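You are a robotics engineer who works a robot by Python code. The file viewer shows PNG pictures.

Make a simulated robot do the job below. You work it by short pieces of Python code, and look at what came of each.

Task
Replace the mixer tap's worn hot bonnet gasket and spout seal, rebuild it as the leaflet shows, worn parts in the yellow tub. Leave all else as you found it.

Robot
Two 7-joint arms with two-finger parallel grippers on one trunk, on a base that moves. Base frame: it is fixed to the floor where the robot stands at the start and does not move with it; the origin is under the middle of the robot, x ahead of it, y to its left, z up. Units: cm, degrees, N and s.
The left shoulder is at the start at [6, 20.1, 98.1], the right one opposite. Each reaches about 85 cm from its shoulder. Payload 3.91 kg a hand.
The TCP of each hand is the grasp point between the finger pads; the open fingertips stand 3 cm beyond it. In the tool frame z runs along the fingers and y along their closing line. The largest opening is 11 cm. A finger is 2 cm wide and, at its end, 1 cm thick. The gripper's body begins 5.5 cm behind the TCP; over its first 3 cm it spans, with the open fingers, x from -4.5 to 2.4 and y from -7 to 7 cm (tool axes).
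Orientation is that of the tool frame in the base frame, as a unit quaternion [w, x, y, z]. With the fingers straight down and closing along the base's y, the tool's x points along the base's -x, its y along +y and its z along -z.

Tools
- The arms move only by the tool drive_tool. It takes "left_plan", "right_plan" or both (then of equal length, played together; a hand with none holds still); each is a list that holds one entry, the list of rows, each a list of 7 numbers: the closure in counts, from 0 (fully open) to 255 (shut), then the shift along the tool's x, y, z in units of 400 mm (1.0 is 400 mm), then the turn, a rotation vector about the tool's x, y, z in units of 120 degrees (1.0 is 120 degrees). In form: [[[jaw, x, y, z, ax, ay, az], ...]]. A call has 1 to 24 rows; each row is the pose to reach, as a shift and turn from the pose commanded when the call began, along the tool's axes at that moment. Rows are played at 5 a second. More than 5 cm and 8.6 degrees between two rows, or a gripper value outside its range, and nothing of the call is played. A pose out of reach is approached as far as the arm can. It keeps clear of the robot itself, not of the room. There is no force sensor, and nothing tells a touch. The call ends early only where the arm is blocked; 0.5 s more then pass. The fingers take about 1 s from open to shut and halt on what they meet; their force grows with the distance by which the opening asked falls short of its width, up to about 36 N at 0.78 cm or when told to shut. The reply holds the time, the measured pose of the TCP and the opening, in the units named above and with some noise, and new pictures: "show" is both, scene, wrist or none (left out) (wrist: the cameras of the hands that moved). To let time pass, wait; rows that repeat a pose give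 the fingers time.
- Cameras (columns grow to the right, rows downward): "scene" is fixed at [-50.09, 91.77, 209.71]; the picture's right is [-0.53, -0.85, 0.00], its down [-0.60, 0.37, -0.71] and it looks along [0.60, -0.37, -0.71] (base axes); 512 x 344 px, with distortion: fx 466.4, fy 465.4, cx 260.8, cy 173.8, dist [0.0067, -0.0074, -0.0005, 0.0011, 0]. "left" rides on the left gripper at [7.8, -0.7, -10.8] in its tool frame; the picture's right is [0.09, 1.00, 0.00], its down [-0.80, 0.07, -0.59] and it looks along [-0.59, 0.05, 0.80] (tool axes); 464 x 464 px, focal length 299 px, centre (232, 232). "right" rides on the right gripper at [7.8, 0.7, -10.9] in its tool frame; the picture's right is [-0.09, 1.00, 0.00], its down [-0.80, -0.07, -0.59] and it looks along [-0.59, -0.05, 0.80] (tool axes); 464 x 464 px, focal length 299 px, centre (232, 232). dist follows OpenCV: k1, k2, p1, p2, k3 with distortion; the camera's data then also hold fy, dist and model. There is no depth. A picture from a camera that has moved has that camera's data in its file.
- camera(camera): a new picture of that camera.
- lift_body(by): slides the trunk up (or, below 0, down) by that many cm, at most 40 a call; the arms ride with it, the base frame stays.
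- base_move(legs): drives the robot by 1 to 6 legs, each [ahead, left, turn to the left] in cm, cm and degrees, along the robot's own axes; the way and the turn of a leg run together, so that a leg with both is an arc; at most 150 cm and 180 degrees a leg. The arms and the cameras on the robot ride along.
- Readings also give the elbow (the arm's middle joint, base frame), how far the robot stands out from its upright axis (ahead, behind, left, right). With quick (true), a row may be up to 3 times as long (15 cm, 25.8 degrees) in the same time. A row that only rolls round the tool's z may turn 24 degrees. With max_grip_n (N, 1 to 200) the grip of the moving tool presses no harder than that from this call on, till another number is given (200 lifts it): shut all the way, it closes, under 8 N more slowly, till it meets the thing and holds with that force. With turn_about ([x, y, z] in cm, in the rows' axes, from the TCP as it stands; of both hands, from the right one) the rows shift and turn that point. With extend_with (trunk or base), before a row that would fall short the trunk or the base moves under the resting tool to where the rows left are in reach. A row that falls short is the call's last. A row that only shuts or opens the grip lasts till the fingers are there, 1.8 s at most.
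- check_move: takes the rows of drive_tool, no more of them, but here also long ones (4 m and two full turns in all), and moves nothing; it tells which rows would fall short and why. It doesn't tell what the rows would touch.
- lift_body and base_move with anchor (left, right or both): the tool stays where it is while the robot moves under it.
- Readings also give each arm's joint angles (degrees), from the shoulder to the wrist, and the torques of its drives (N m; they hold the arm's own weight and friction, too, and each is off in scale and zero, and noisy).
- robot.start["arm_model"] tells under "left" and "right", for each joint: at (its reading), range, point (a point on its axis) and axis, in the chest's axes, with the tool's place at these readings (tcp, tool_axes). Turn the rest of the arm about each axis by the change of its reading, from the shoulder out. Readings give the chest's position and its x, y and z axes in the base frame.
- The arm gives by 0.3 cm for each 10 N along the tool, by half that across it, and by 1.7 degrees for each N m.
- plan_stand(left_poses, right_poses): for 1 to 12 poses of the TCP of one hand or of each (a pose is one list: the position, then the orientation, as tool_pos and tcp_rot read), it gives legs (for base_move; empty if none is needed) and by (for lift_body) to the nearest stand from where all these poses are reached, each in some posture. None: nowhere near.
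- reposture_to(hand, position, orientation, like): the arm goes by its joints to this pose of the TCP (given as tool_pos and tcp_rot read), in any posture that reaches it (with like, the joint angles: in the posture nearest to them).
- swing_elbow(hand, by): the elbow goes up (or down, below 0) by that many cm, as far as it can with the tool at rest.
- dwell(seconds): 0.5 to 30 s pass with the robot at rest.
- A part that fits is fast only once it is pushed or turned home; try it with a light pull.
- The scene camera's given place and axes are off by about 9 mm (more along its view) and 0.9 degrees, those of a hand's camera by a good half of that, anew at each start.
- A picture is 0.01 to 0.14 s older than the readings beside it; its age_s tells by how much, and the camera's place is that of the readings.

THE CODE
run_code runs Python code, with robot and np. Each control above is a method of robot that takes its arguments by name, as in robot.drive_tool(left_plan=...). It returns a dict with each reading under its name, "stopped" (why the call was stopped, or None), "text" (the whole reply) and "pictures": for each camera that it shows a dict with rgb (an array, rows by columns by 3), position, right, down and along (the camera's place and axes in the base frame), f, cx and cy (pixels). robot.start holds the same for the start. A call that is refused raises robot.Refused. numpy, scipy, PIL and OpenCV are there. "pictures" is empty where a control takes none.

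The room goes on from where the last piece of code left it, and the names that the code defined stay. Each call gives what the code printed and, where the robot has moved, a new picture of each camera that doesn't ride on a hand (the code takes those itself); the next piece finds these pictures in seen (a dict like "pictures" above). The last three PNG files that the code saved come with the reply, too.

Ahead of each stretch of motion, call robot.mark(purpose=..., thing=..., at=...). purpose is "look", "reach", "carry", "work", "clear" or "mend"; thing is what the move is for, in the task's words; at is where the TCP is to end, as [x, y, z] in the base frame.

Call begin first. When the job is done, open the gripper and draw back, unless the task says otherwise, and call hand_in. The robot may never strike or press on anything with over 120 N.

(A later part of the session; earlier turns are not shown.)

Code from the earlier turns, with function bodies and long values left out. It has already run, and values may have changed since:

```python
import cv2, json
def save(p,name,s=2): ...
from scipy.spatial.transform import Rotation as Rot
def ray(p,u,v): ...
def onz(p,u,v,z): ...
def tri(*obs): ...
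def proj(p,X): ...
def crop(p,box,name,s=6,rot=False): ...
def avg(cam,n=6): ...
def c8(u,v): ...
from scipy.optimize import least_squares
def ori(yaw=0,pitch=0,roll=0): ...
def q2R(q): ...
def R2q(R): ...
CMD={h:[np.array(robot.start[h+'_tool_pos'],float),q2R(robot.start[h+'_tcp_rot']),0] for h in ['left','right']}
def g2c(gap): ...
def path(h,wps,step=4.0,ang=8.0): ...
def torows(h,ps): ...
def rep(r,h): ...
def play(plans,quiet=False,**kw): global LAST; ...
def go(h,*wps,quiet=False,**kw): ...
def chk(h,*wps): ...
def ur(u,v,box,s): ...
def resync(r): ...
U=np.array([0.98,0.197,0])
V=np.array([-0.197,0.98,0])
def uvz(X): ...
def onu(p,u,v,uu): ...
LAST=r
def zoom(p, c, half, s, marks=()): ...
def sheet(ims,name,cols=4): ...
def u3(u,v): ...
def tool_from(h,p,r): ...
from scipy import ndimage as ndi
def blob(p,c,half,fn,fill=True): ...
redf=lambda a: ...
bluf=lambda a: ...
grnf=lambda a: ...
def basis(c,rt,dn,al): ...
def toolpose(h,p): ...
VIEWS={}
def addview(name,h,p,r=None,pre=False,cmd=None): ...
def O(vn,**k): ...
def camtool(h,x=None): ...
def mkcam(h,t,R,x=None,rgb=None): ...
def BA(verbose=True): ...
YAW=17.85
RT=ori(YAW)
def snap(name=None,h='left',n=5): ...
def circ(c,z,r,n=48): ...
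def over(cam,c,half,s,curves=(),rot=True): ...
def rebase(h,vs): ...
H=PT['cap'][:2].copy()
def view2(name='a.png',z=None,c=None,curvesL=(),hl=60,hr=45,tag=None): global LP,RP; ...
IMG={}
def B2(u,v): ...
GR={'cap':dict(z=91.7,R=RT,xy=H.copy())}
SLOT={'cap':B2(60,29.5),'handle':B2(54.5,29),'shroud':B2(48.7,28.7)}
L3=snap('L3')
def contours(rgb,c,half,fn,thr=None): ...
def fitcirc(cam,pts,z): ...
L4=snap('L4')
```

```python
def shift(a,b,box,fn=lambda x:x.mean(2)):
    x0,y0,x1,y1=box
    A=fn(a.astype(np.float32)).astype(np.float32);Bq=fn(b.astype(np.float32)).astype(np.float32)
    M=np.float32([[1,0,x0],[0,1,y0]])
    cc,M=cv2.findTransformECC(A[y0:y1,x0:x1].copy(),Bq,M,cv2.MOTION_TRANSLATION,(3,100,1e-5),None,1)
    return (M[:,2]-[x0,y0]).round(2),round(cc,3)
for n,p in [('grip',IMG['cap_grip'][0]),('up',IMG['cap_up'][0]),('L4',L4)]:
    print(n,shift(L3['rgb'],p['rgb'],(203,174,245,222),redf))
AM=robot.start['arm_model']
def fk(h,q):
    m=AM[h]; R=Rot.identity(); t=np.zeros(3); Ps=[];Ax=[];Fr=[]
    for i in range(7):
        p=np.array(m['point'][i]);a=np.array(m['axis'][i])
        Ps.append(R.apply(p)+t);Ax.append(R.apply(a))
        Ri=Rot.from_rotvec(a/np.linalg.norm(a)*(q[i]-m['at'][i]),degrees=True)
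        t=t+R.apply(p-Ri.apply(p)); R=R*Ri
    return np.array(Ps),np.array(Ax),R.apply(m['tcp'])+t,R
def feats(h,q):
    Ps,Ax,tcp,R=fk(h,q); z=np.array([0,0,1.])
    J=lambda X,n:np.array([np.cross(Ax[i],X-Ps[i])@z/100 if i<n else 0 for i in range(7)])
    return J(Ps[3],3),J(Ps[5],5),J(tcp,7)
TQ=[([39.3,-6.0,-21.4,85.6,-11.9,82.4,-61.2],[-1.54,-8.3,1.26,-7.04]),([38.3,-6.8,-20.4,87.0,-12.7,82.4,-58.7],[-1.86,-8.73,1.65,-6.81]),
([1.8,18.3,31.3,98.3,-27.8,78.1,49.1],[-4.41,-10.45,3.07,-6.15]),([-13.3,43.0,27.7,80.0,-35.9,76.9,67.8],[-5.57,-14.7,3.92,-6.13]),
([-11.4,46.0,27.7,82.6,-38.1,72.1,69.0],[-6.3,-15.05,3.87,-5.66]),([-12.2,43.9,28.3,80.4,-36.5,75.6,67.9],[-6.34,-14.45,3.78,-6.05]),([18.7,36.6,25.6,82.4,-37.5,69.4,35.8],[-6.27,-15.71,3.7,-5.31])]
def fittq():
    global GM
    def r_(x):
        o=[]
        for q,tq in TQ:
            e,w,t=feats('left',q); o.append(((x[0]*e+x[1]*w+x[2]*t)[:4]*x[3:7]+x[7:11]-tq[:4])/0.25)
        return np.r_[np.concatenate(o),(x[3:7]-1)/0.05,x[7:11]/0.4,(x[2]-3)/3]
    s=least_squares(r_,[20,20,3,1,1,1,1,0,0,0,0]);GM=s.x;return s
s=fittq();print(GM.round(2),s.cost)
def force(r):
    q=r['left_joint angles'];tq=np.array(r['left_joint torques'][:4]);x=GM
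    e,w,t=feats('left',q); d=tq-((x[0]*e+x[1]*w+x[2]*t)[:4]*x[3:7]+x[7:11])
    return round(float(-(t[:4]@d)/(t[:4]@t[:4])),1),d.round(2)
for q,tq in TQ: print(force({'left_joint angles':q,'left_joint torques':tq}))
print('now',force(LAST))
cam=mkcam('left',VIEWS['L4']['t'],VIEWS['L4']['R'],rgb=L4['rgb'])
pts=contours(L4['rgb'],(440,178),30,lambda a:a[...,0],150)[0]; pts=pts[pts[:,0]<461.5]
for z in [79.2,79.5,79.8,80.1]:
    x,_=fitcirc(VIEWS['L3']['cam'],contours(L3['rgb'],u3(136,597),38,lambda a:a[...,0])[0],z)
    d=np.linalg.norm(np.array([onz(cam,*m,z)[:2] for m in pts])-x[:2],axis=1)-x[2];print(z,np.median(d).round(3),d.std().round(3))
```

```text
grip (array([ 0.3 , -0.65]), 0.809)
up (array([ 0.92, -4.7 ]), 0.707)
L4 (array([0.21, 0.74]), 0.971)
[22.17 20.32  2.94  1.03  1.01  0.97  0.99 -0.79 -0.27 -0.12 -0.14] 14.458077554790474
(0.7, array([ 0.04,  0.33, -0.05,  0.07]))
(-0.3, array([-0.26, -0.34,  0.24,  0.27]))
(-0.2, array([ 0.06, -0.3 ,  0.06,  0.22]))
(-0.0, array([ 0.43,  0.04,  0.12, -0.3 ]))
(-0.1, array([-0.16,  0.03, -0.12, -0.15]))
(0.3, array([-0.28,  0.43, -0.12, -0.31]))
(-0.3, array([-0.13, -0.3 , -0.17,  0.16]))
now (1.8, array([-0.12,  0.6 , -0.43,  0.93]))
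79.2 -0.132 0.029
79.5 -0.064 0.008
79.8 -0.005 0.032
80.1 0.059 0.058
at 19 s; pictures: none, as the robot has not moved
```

```python
TRAY=79.62
del VIEWS['L4']
for a,b in [((614,467),(358,441)),((831,483),(466,451)),((712,582),(373,478)),((728,378),(443,417))]:
    X,e=tri((VIEWS['L2']['cam'],*u3(*a)),(VIEWS['R3']['cam'],*u3(*b))); d=X[:2]-H; print(X,e,np.linalg.norm(d).round(2),np.degrees(np.arctan2(d[1],d[0])).round(1))
PUT={'cap':dict(p=np.r_[SLOT['cap'],82.75],R=RT)}
robot.mark(purpose='clear',thing='hot index cap',at=[*SLOT['cap'],88])
r=go('left',dict(p=PUT['cap']['p'],j=g2c(3.0),n=1,jnow=True),quiet=True)
print(r['left_finger_gap'],r['t'])
IMG['cap_put']=(avg('left',4),None,list(CMD['left']),dict(LAST))
crop(IMG['cap_put'][0],(163,130,283,250),'b.png',6,rot=True)
```

```text
[47.84 16.78 87.76] [0.03, 0.03] 2.3 107.2
[49.14 12.45 87.83] [0.1, 0.1] 2.22 -73.7
[46.31 13.97 87.75] [0.07, 0.07] 2.29 -164.5
[50.72 15.34 87.83] [0.02, 0.02] 2.33 19.0
3.01 20.2
at 20 s; pictures: scene, b.png
```

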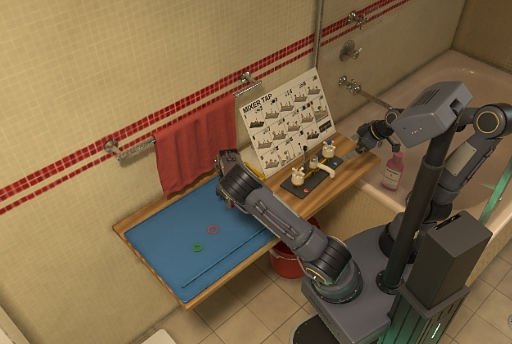

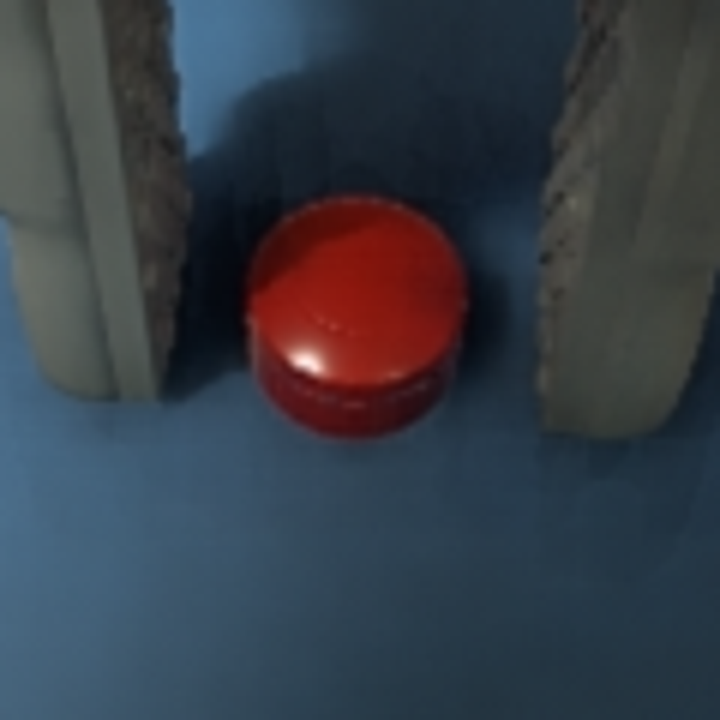

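```python
def arc(h,p1,ztop,R=None,j=None,rad=4.0,step=4.0,tail=(0.5,1.5),head=(1.5,),jwin=(0.15,0.7)):
    # straight up, rounded over at ztop, straight down; sampled with soft ends
    p0,R0_,j0=CMD[h]; p1=np.array(p1,float); R1=R0_ if R is None else R; j1=j0 if j is None else j
    A=np.r_[p0[:2],max(ztop,p0[2])];Bq=np.r_[p1[:2],max(ztop,p1[2])]
    C=[p0,A,Bq,p1]; pts=[p0]
    for k in (1,2):
        a,b,c=C[k-1],C[k],C[k+1]; la,lc=np.linalg.norm(a-b),np.linalg.norm(c-b)
        if la<1e-3 or lc<1e-3: pts.append(b); continue
        ra=min(rad,la*(0.5 if k==2 else 0.6)); rc=min(rad,lc*(0.5 if k==1 else 0.6))
        if k==1: rc=min(2*rad,lc*0.45)
        else: ra=min(2*rad,la*0.45)
        s,e=b+(a-b)/la*ra,b+(c-b)/lc*rc
        pts+=[(1-t)**2*s+2*t*(1-t)*b+t*t*e for t in np.linspace(0,1,12)]
    pts.append(p1); pts=np.array(pts); S=np.r_[0,np.cumsum(np.linalg.norm(np.diff(pts,axis=0),axis=1))]; Lt=S[-1]
    rv=(R0_.inv()*R1).as_rotvec(degrees=True)
    s0,s1=head[-1] if head else 0,Lt-(tail[-1] if tail else 0)
    n=max(1,int(np.ceil((s1-s0)/step)))
    while True:
        ss=list(head)+list(np.linspace(s0,s1,n+1)[1:])+([Lt-t for t in tail[::-1][1:]]+[Lt] if tail else [])
        out=[];fs=[0]
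        D=np.linalg.norm(p1[:2]-p0[:2])
        for s in ss:
            p=np.array([np.interp(s,S,pts[:,k]) for k in range(3)])
            f=np.clip(np.linalg.norm(p[:2]-p0[:2])/D,0,1) if D>0.5 else s/Lt
            g=np.clip((f-jwin[0])/(jwin[1]-jwin[0]),0,1)
            out.append((p,R0_*Rot.from_rotvec(rv*f,degrees=True),j0+(j1-j0)*g));fs.append(f)
        if np.max(np.diff(fs))*np.linalg.norm(rv)<8.3: break
        n+=1
    return out
def goarc(h,*a,quiet=False,kw={},**k): return play({h:arc(h,*a,**k)},quiet=quiet,**kw)
GR['handle']=dict(z=90.15,R=RT,xy=H.copy())
robot.mark(purpose='reach',thing='hot handle',at=[*H,90.15])
pl=arc('left',[*H,90.15],96,j=g2c(7.0))
print(np.array([np.r_[p,j] for p,R,j in pl]).round(1))
```

```text
[[ 53.   40.7  84.2 185.5]
 [ 53.   40.7  88.1 185.5]
 [ 53.   40.7  92.  185.5]
 [ 52.6  38.7  95.  185.5]
 [ 52.   35.   95.9 174. ]
 [ 51.4  31.2  96.  149.4]
 [ 50.7  27.4  96.  124.9]
 [ 50.1  23.6  96.  100.3]
 [ 49.4  19.8  95.9  92.7]
 [ 48.8  16.1  94.9  92.7]
 [ 48.5  14.6  91.6  92.7]
 [ 48.5  14.6  90.6  92.7]
 [ 48.5  14.6  90.2  92.7]]
at 20 s; pictures: none, as the robot has not moved
```

```python
TAIL=(0.5,1.5,3.0)
r=goarc('left',[*H,90.15],96.5,j=g2c(7.0),tail=TAIL)
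TQ.append((r['left_joint angles'],r['left_joint torques'][:4]))
view2('a.png',z=87.5,hl=90,curvesL=[circ(H,88.55,1.1),circ(H,87.8,2.8)],tag='handle_open')
```

```text
left t 23.9 pos [48.63 14.52 90.22] err [ 0.11 -0.06  0.07] rerr [ 0.  -0.1  0.2] gap 6.94 stop None
   q [-10.9, 47.1, 27.7, 83.8, -39.5, 70.1, 70.1] tq [-5.94, -15.63, 4.01, -5.65, 0.07, 0.08, 0.05]
at 24 s; pictures: scene, a.png
```

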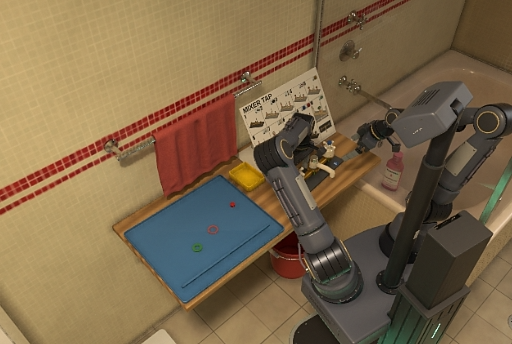

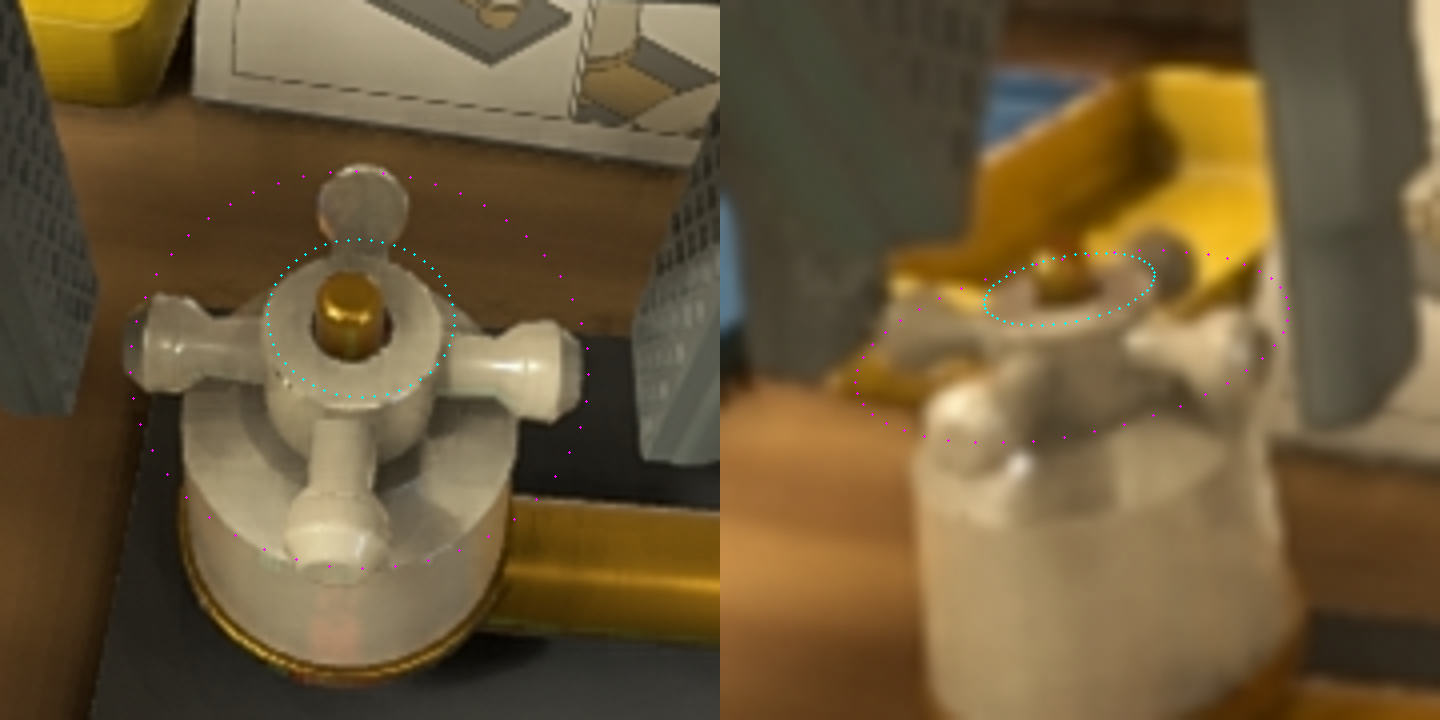

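```python
robot.mark(purpose='work',thing='hot handle',at=[*H,93.8])
r=go('left',dict(j=255,n=1))
view2('a.png',z=87.5,hl=90,tag='handle_grip')
r=go('left',dict(p=[*H,91.2],n=3),dict(p=[*H,93.8],n=3));print(force(r))
view2('b.png',z=88.5,hl=90,tag='handle_up',curvesL=[circ(H,89,0.4),circ(H,86.6,0.4),circ(H,86.15,2.25)])
```

```text
left t 26.1 pos [48.61 14.51 90.23] err [ 0.09 -0.07  0.08] rerr [-0.1 -0.2  0.1] gap 5.5 stop None
   q [-10.9, 46.9, 27.7, 84.1, -39.6, 69.8, 70.2] tq [-6.24, -15.21, 4.11, -5.54, 0.04, 0.02, 0.1]
left t 27.8 pos [48.51 14.54 93.86] err [-0.01 -0.04  0.06] rerr [-0.2 -0.3  0.1] gap 5.5 stop None
   q [-11.9, 44.4, 28.5, 81.2, -37.4, 74.7, 68.5] tq [-6.23, -14.54, 3.86, -5.87, -0.01, -0.04, 0.11]
(0.3, array([-0.16,  0.36, -0.08, -0.2 ]))
at 28 s; pictures: scene, a.png, b.png
```

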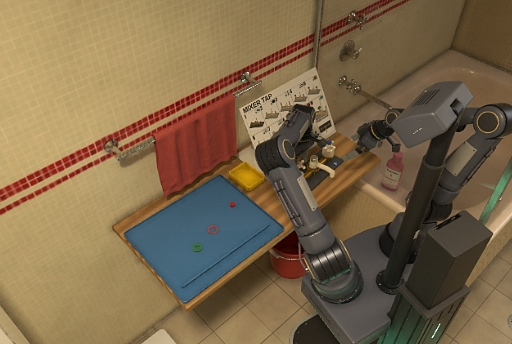

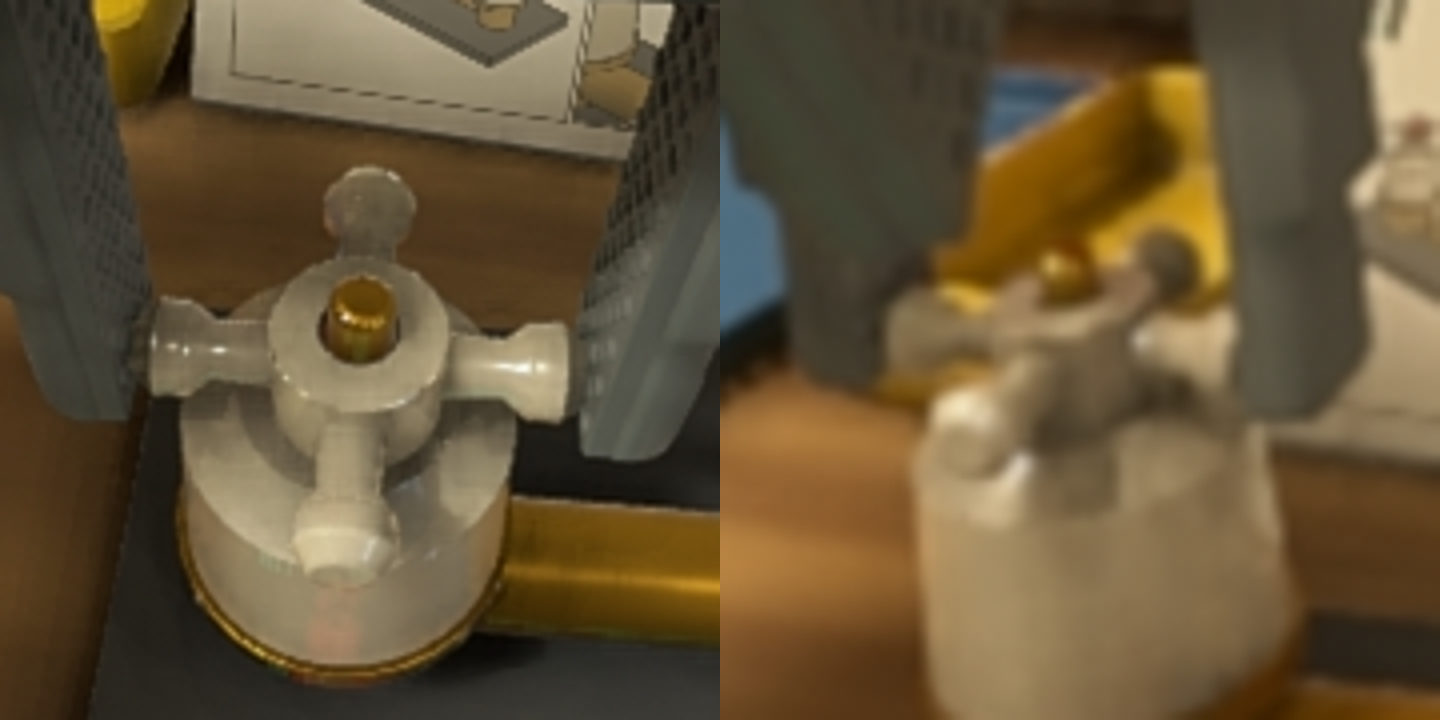

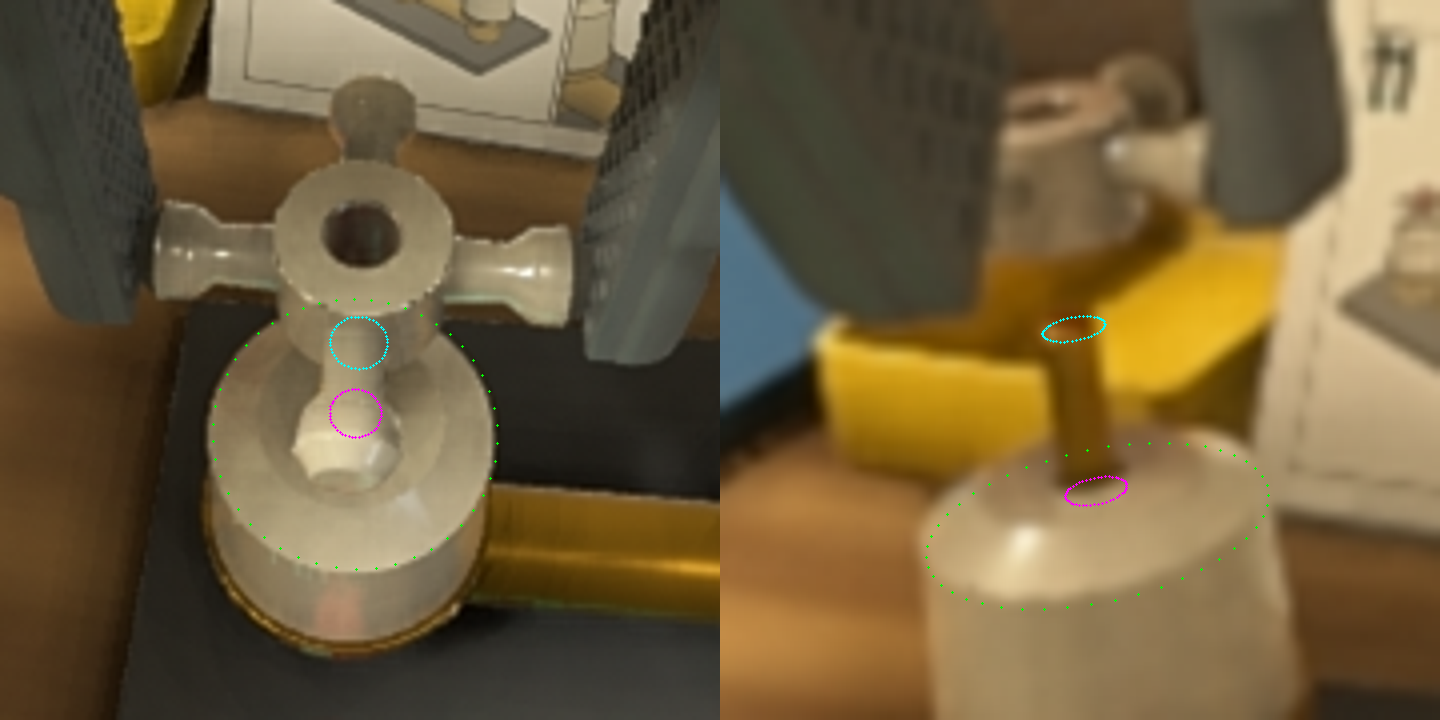

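```python
SLOT['shroud']=B2(48.0,29)
TQ.append((r['left_joint angles'],r['left_joint torques'][:4]));fittq()
PUT['handle']=dict(p=np.r_[SLOT['handle'],82.85],R=RT)
robot.mark(purpose='carry',thing='hot handle',at=list(PUT['handle']['p']))
r=goarc('left',PUT['handle']['p'],94.5,tail=(0.25,0.8,2.2),head=());print(force(r))
LP=avg('left',4);IMG['handle_down']=(LP,None,list(CMD['left']),dict(LAST))
print(shift(IMG['handle_up'][0]['rgb'],LP['rgb'],(203,182,243,215)))
crop(LP,(0,0,464,320),'a.png',3,rot=True)
```

```text
left t 30.6 pos [47.69 39.08 82.84] err [-0.01 -0.08 -0.01] rerr [-0.2 -0.1  0.1] gap 5.5 stop None
   q [20.3, 35.9, 22.5, 99.1, -41.9, 54.4, 43.3] tq [-6.02, -13.19, 3.38, -4.65, 0.01, -0.05, 0.13]
(1.5, array([-0.37,  0.98, -0.27, -0.08]))
(array([-0.34,  0.18]), 0.816)
at 31 s; pictures: scene, a.png
```

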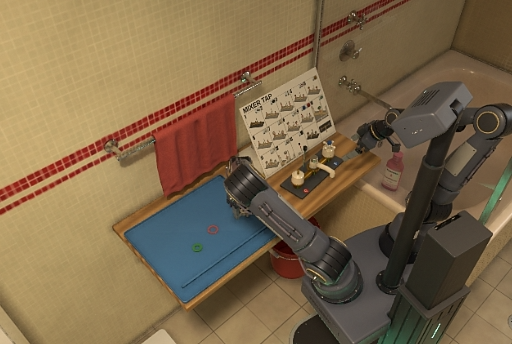

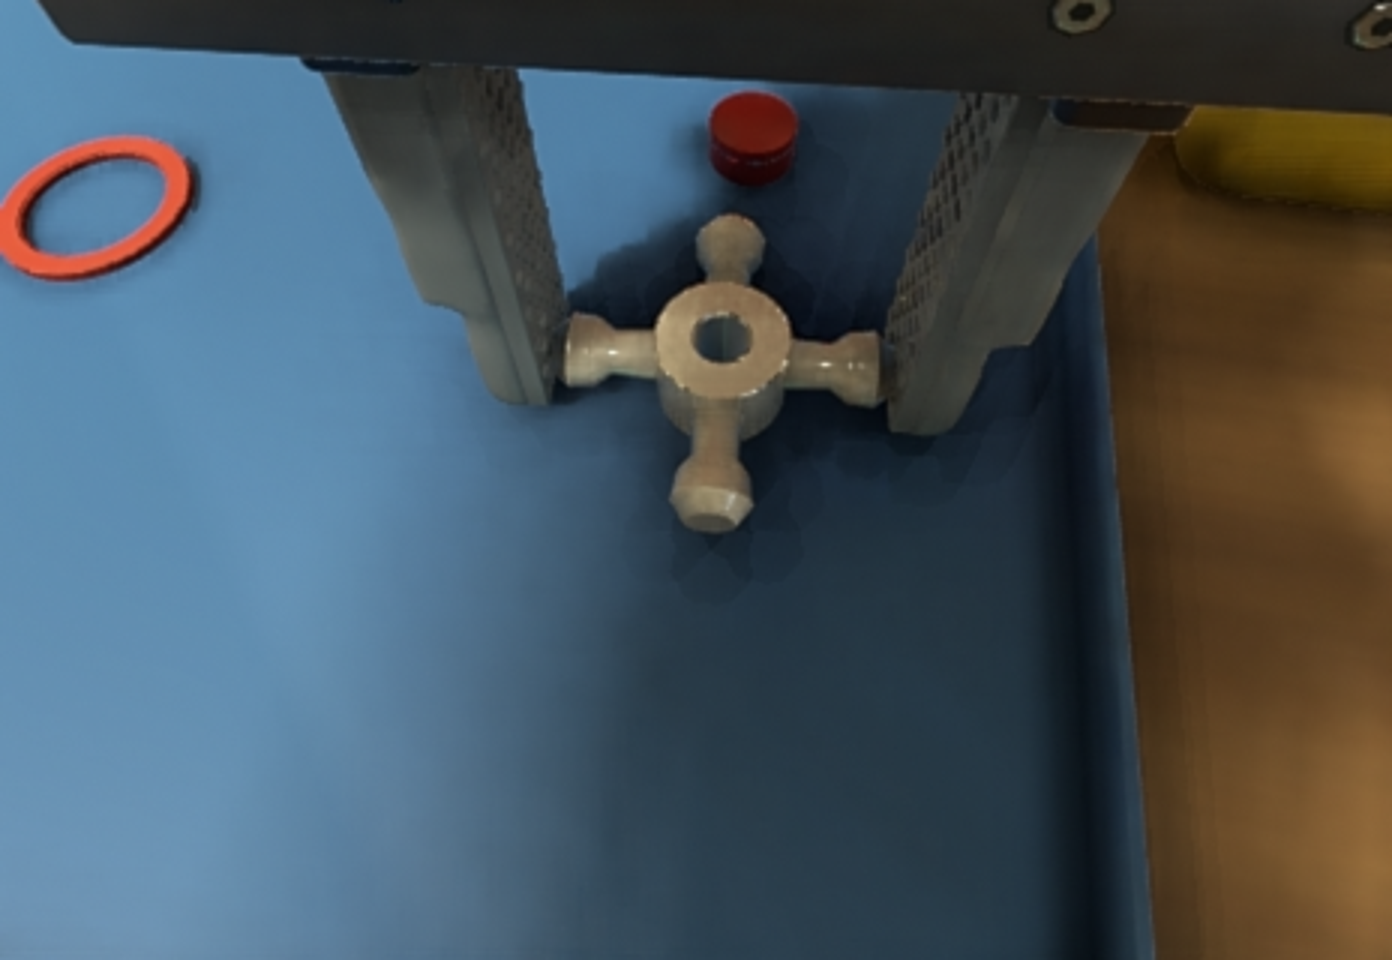

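```python
def release(name,gap):
    robot.mark(purpose='clear',thing=name,at=list(CMD['left'][0]))
    r=go('left',dict(j=g2c(gap),n=1,jnow=True),quiet=True)
    p=avg('left',4); IMG[name+'_put']=(p,None,list(CMD['left']),dict(LAST)); print('released',r['left_finger_gap'],force(r)); return p
p=release('hot handle',7.0)
print(shift(IMG['handle_down'][0]['rgb'],p['rgb'],(203,182,243,215)))
GR['shroud']=dict(z=87.4,R=RT,xy=H.copy())
robot.mark(purpose='reach',thing='hot shroud',at=[*H,87.4])
r=goarc('left',[*H,87.4],95.5,j=g2c(6.6),tail=(0.6,2,4.5))
TQ.append((r['left_joint angles'],r['left_joint torques'][:4]))
view2('a.png',z=85.5,hl=90,curvesL=[circ(H,86.15,2.25),circ(H,83.25,2.4),circ(H,89,0.35)],tag='shroud_open')
crop(p,(143,120,303,260),'b.png',5,rot=True)
```

```text
released 7.01 (-0.9, array([ 0.15, -0.65,  0.13,  0.22]))
(array([-1.61,  0.64]), 0.963)
left t 34.3 pos [48.63 14.59 87.35] err [ 0.11  0.01 -0.05] rerr [-0.4  0.2  0.1] gap 6.6 stop None
   q [-10.4, 49.1, 26.3, 85.6, -40.6, 66.2, 70.7] tq [-6.03, -16.04, 4.08, -4.97, -0.04, -0.07, 0.11]
at 34 s; pictures: scene, a.png, b.png
```

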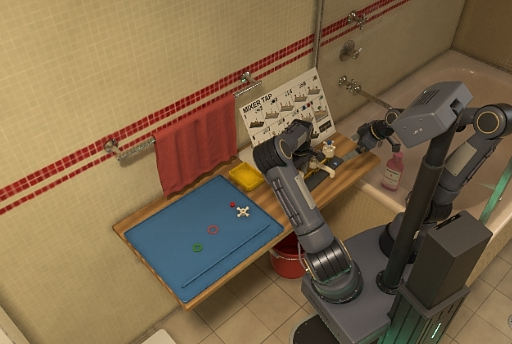

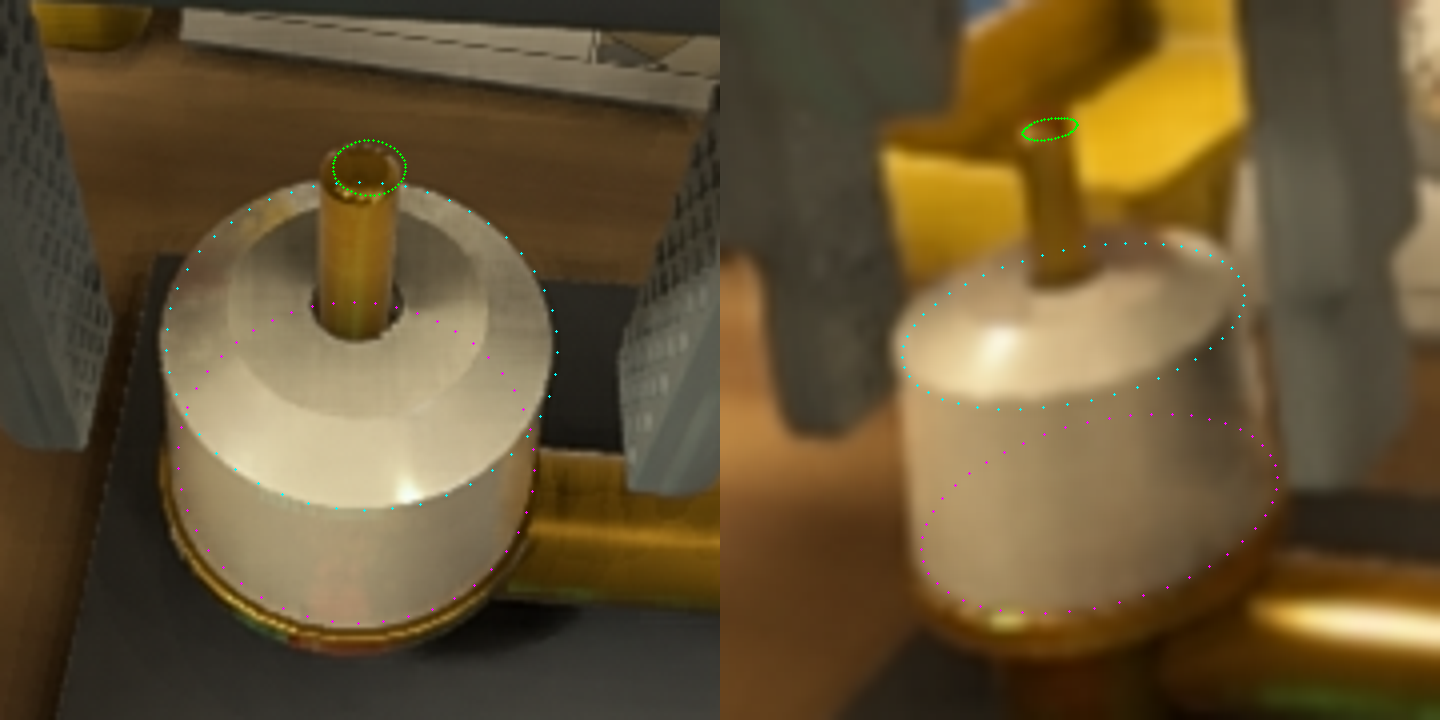

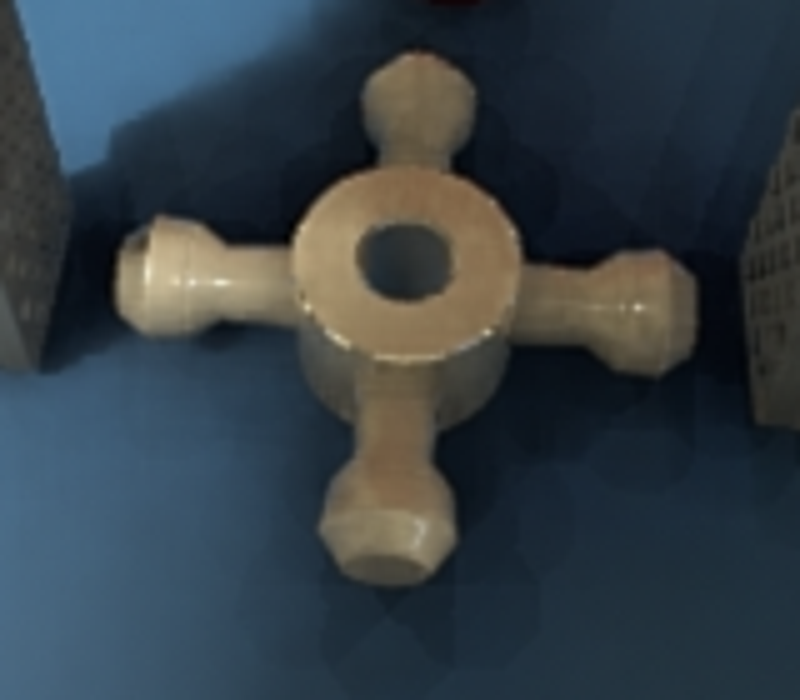

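```python
PU=np.array([np.cos(np.radians(YAW)),np.sin(np.radians(YAW))]);PV=np.array([-PU[1],PU[0]])
H0=H.copy();H=H0+0.06*PV;GR['shroud']['xy']=H.copy()
robot.mark(purpose='work',thing='hot shroud',at=[*H,94.3])
r=go('left',dict(p=[*H,87.4],j=255,n=1))
view2('a.png',z=85.5,hl=90,tag='shroud_grip')
r=go('left',dict(p=[*H,88.5],n=3),dict(p=[*H,94.3],n=5));print(force(r))
view2('b.png',z=87,hl=90,hr=60,tag='shroud_up',curvesL=[circ(H,89,0.4),circ(H,83.2,2.55)])
```

```text
left t 35.9 pos [48.65 14.64 87.39] err [ 0.15 -0.   -0.01] rerr [-0.3  0.3  0.1] gap 4.61 stop None
   q [-10.3, 49.1, 26.3, 85.4, -40.4, 66.4, 70.6] tq [-5.94, -15.2, 3.92, -4.73, 0.04, -0.05, 0.08]
left t 38.0 pos [48.65 14.55 94.29] err [ 0.15 -0.09 -0.01] rerr [-0.1  0.2  0.1] gap 4.61 stop None
   q [-11.4, 44.5, 29.5, 80.3, -37.3, 76.0, 68.3] tq [-6.45, -14.87, 3.8, -6.04, 0.04, 0.06, 0.09]
(-0.2, array([-0.36,  0.1 , -0.17, -0.32]))
at 38 s; pictures: scene, a.png, b.png
```

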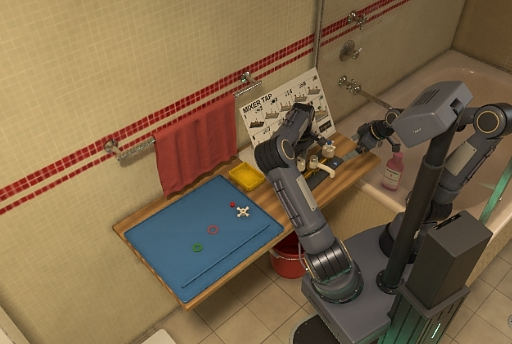

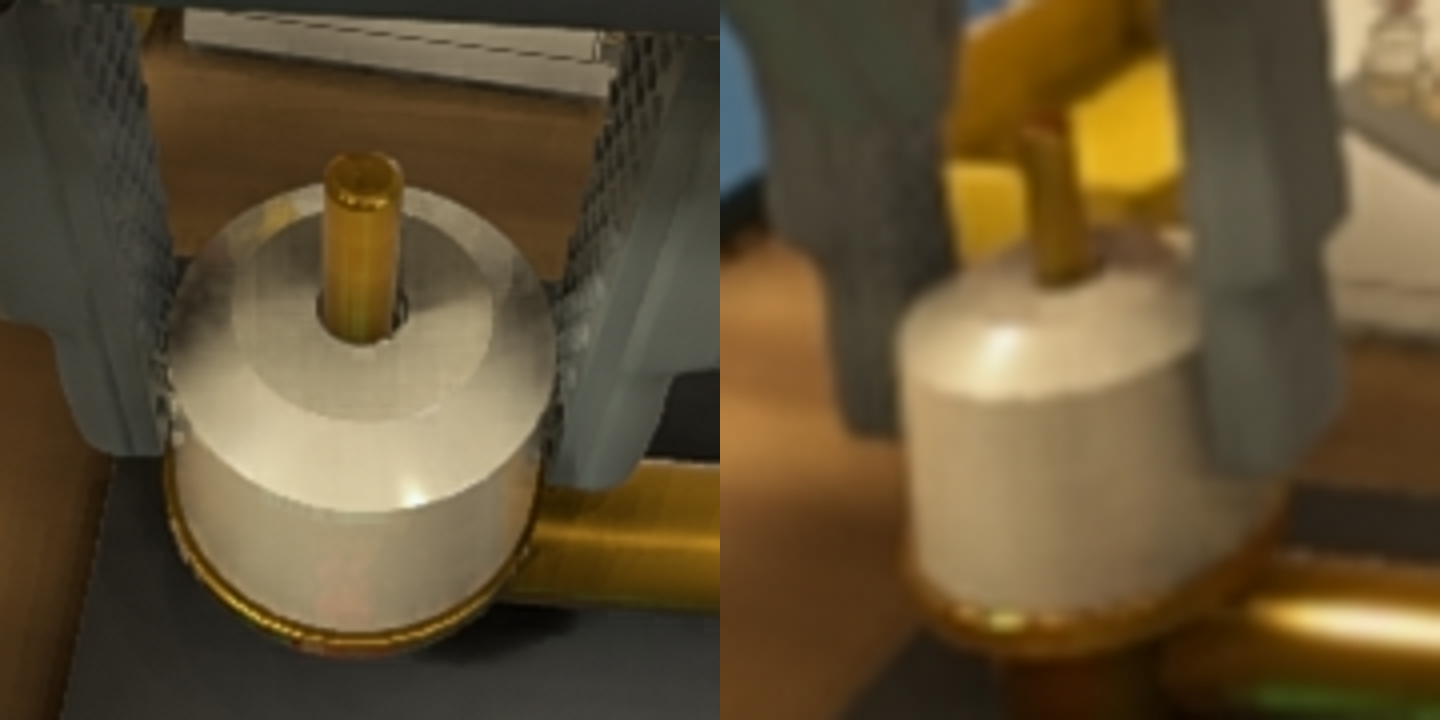

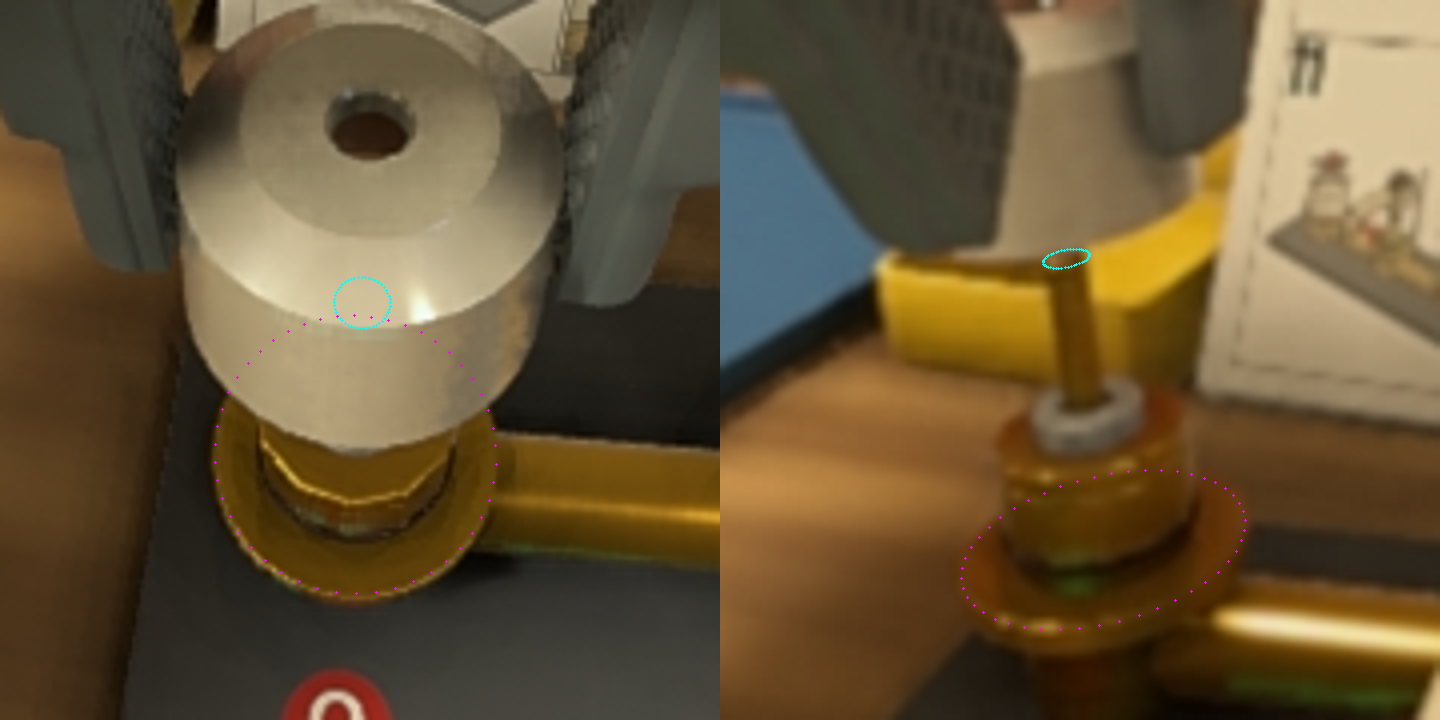

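```python
TQ.append((r['left_joint angles'],r['left_joint torques'][:4]));fittq()
PUT['shroud']=dict(p=np.r_[SLOT['shroud'],83.8],R=RT)
robot.mark(purpose='carry',thing='hot shroud',at=list(PUT['shroud']['p']))
r=goarc('left',PUT['shroud']['p'],94.5,tail=(0.25,0.9,2.6),head=());print(force(r))
LP=avg('left',4);IMG['shroud_down']=(LP,None,list(CMD['left']),dict(LAST))
print(shift(IMG['shroud_up'][0]['rgb'],LP['rgb'],(203,205,243,245)))
crop(LP,(0,0,464,320),'a.png',3,rot=True)
cr=dict(VIEWS['R3']['cam'],rgb=avg('right',8)['rgb'])
sheet([over(cr,proj(cr,[*H,85.5]),45,16,[circ(H,85.7,0.95),circ(H,85.2,0.95),circ(H,85.2,1.65),circ(H,83.45,1.65),circ(H,83.2,2.55)])],'b.png',1)
```

```text
left t 40.6 pos [41.42 37.84 83.69] err [ 0.09 -0.04 -0.11] rerr [-0.3  0.2  0.1] gap 4.61 stop None
   q [20.6, 27.3, 22.8, 112.7, -40.9, 49.9, 47.1] tq [-4.92, -12.74, 3.25, -4.6, 0.08, 0.08, 0.05]
(-1.8, array([-0.09, -0.72,  0.12, -0.25]))
(array([-0.34, -0.4 ]), 0.849)
at 41 s; pictures: scene, a.png, b.png
```

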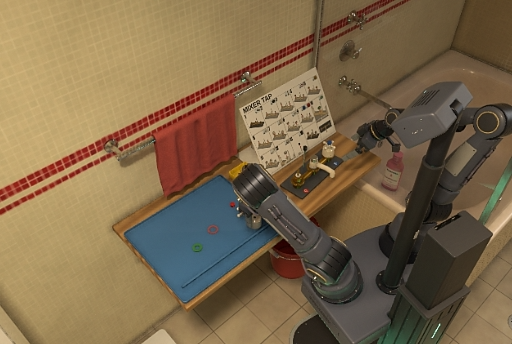

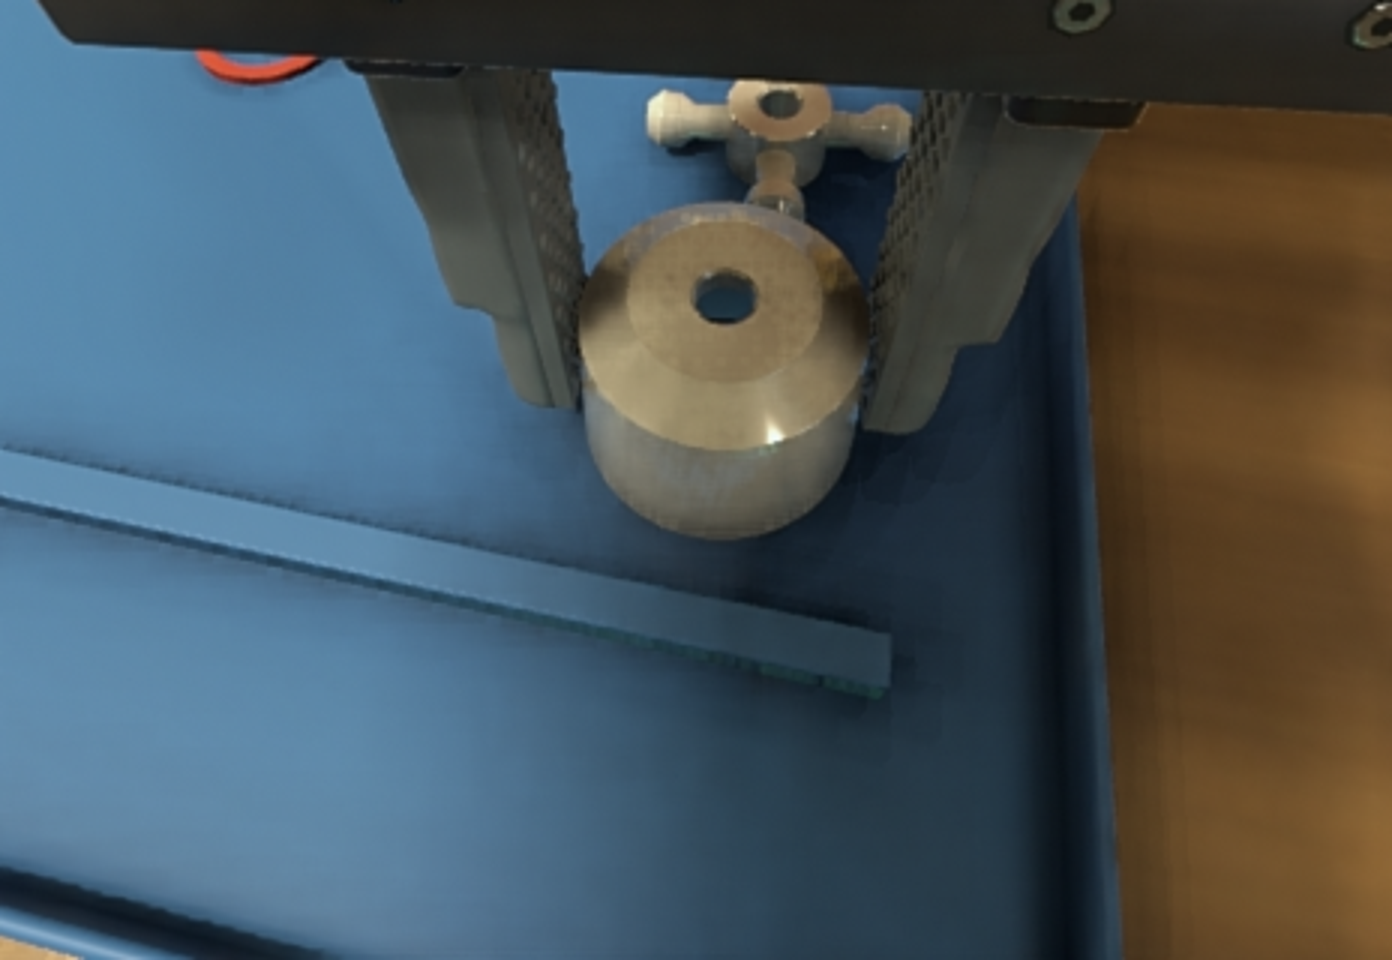

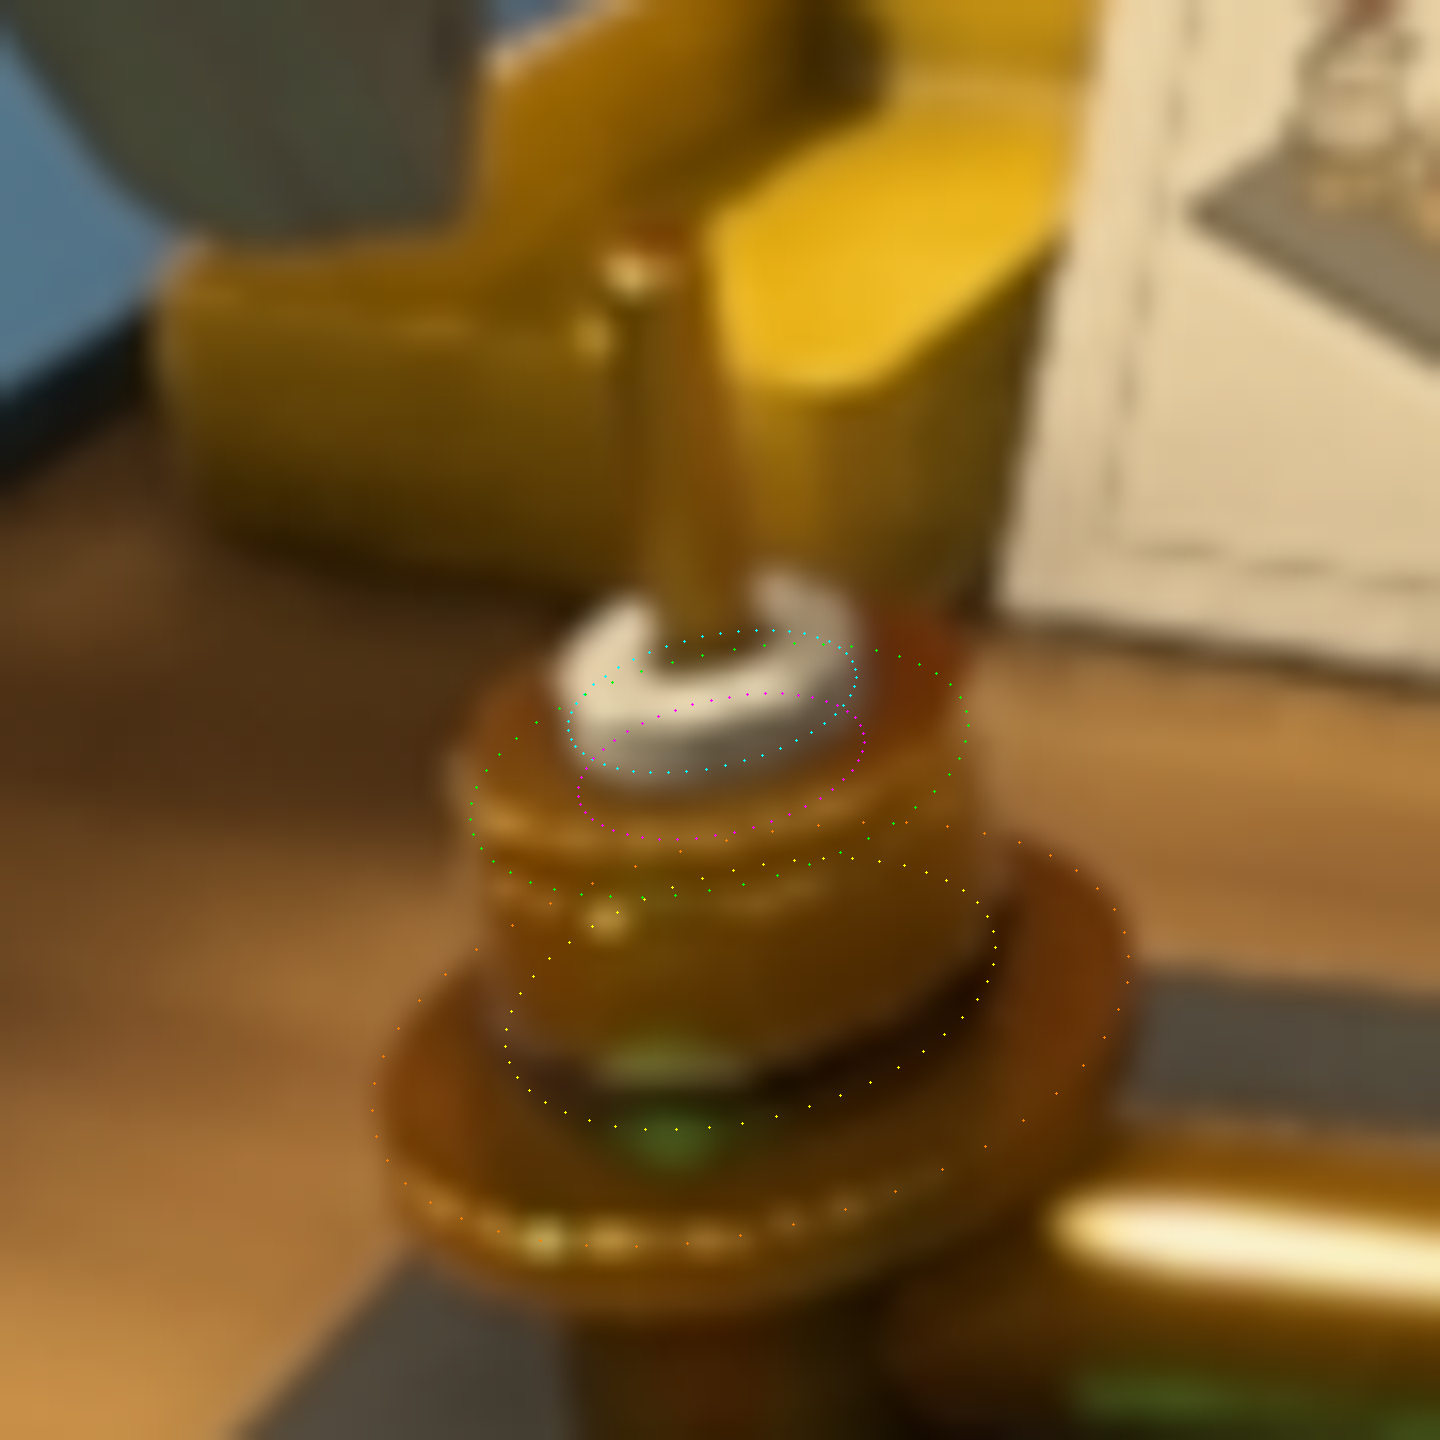

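```python
PUT['shroud']['p'][2]=83.65
r=go('left',dict(p=PUT['shroud']['p'],n=1));print(force(r))
LP=avg('left',4);print(shift(IMG['shroud_down'][0]['rgb'],LP['rgb'],(203,205,243,245)))
p=release('hot shroud',6.6)
print(shift(LP['rgb'],p['rgb'],(203,205,243,245)))
robot.mark(purpose='reach',thing='hot packing ring',at=[*H,88.65])
r=goarc('left',[*H,89.6],95,j=g2c(3.4),tail=(0.8,2.5),head=(1.5,4.5),jwin=(0.2,0.8))
TQ.append((r['left_joint angles'],r['left_joint torques'][:4]))
view2('a.png',z=85.5,hl=72,curvesL=[circ(H,86.1,0.97),circ(H,85.55,1.7),circ(H,83.2,2.55),circ(H,89,0.35)],tag='ring_hover')
```

```text
left t 41.6 pos [41.48 37.78 83.72] err [ 0.15 -0.1   0.07] rerr [-0.3  0.2  0.1] gap 4.61 stop None
   q [20.4, 27.6, 22.7, 112.7, -41.0, 49.8, 47.4] tq [-5.06, -11.54, 3.05, -3.83, 0.04, -0.03, 0.12]
(1.4, array([-0.21,  0.51, -0.08,  0.5 ]))
(array([ 0.02, -0.02]), 0.999)
released 6.61 (-0.2, array([-0.06,  0.13,  0.09, -0.28]))
(array([-0.24,  1.5 ]), 0.98)
left t 45.6 pos [48.48 14.48 89.72] err [-0.02 -0.16  0.12] rerr [-0.1 -0.1 -0.2] gap 3.45 stop None
   q [-10.4, 47.6, 28.0, 84.5, -40.2, 69.2, 70.3] tq [-6.27, -15.17, 4.28, -5.49, 0.03, 0.02, 0.06]
at 46 s; pictures: scene, a.png
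```

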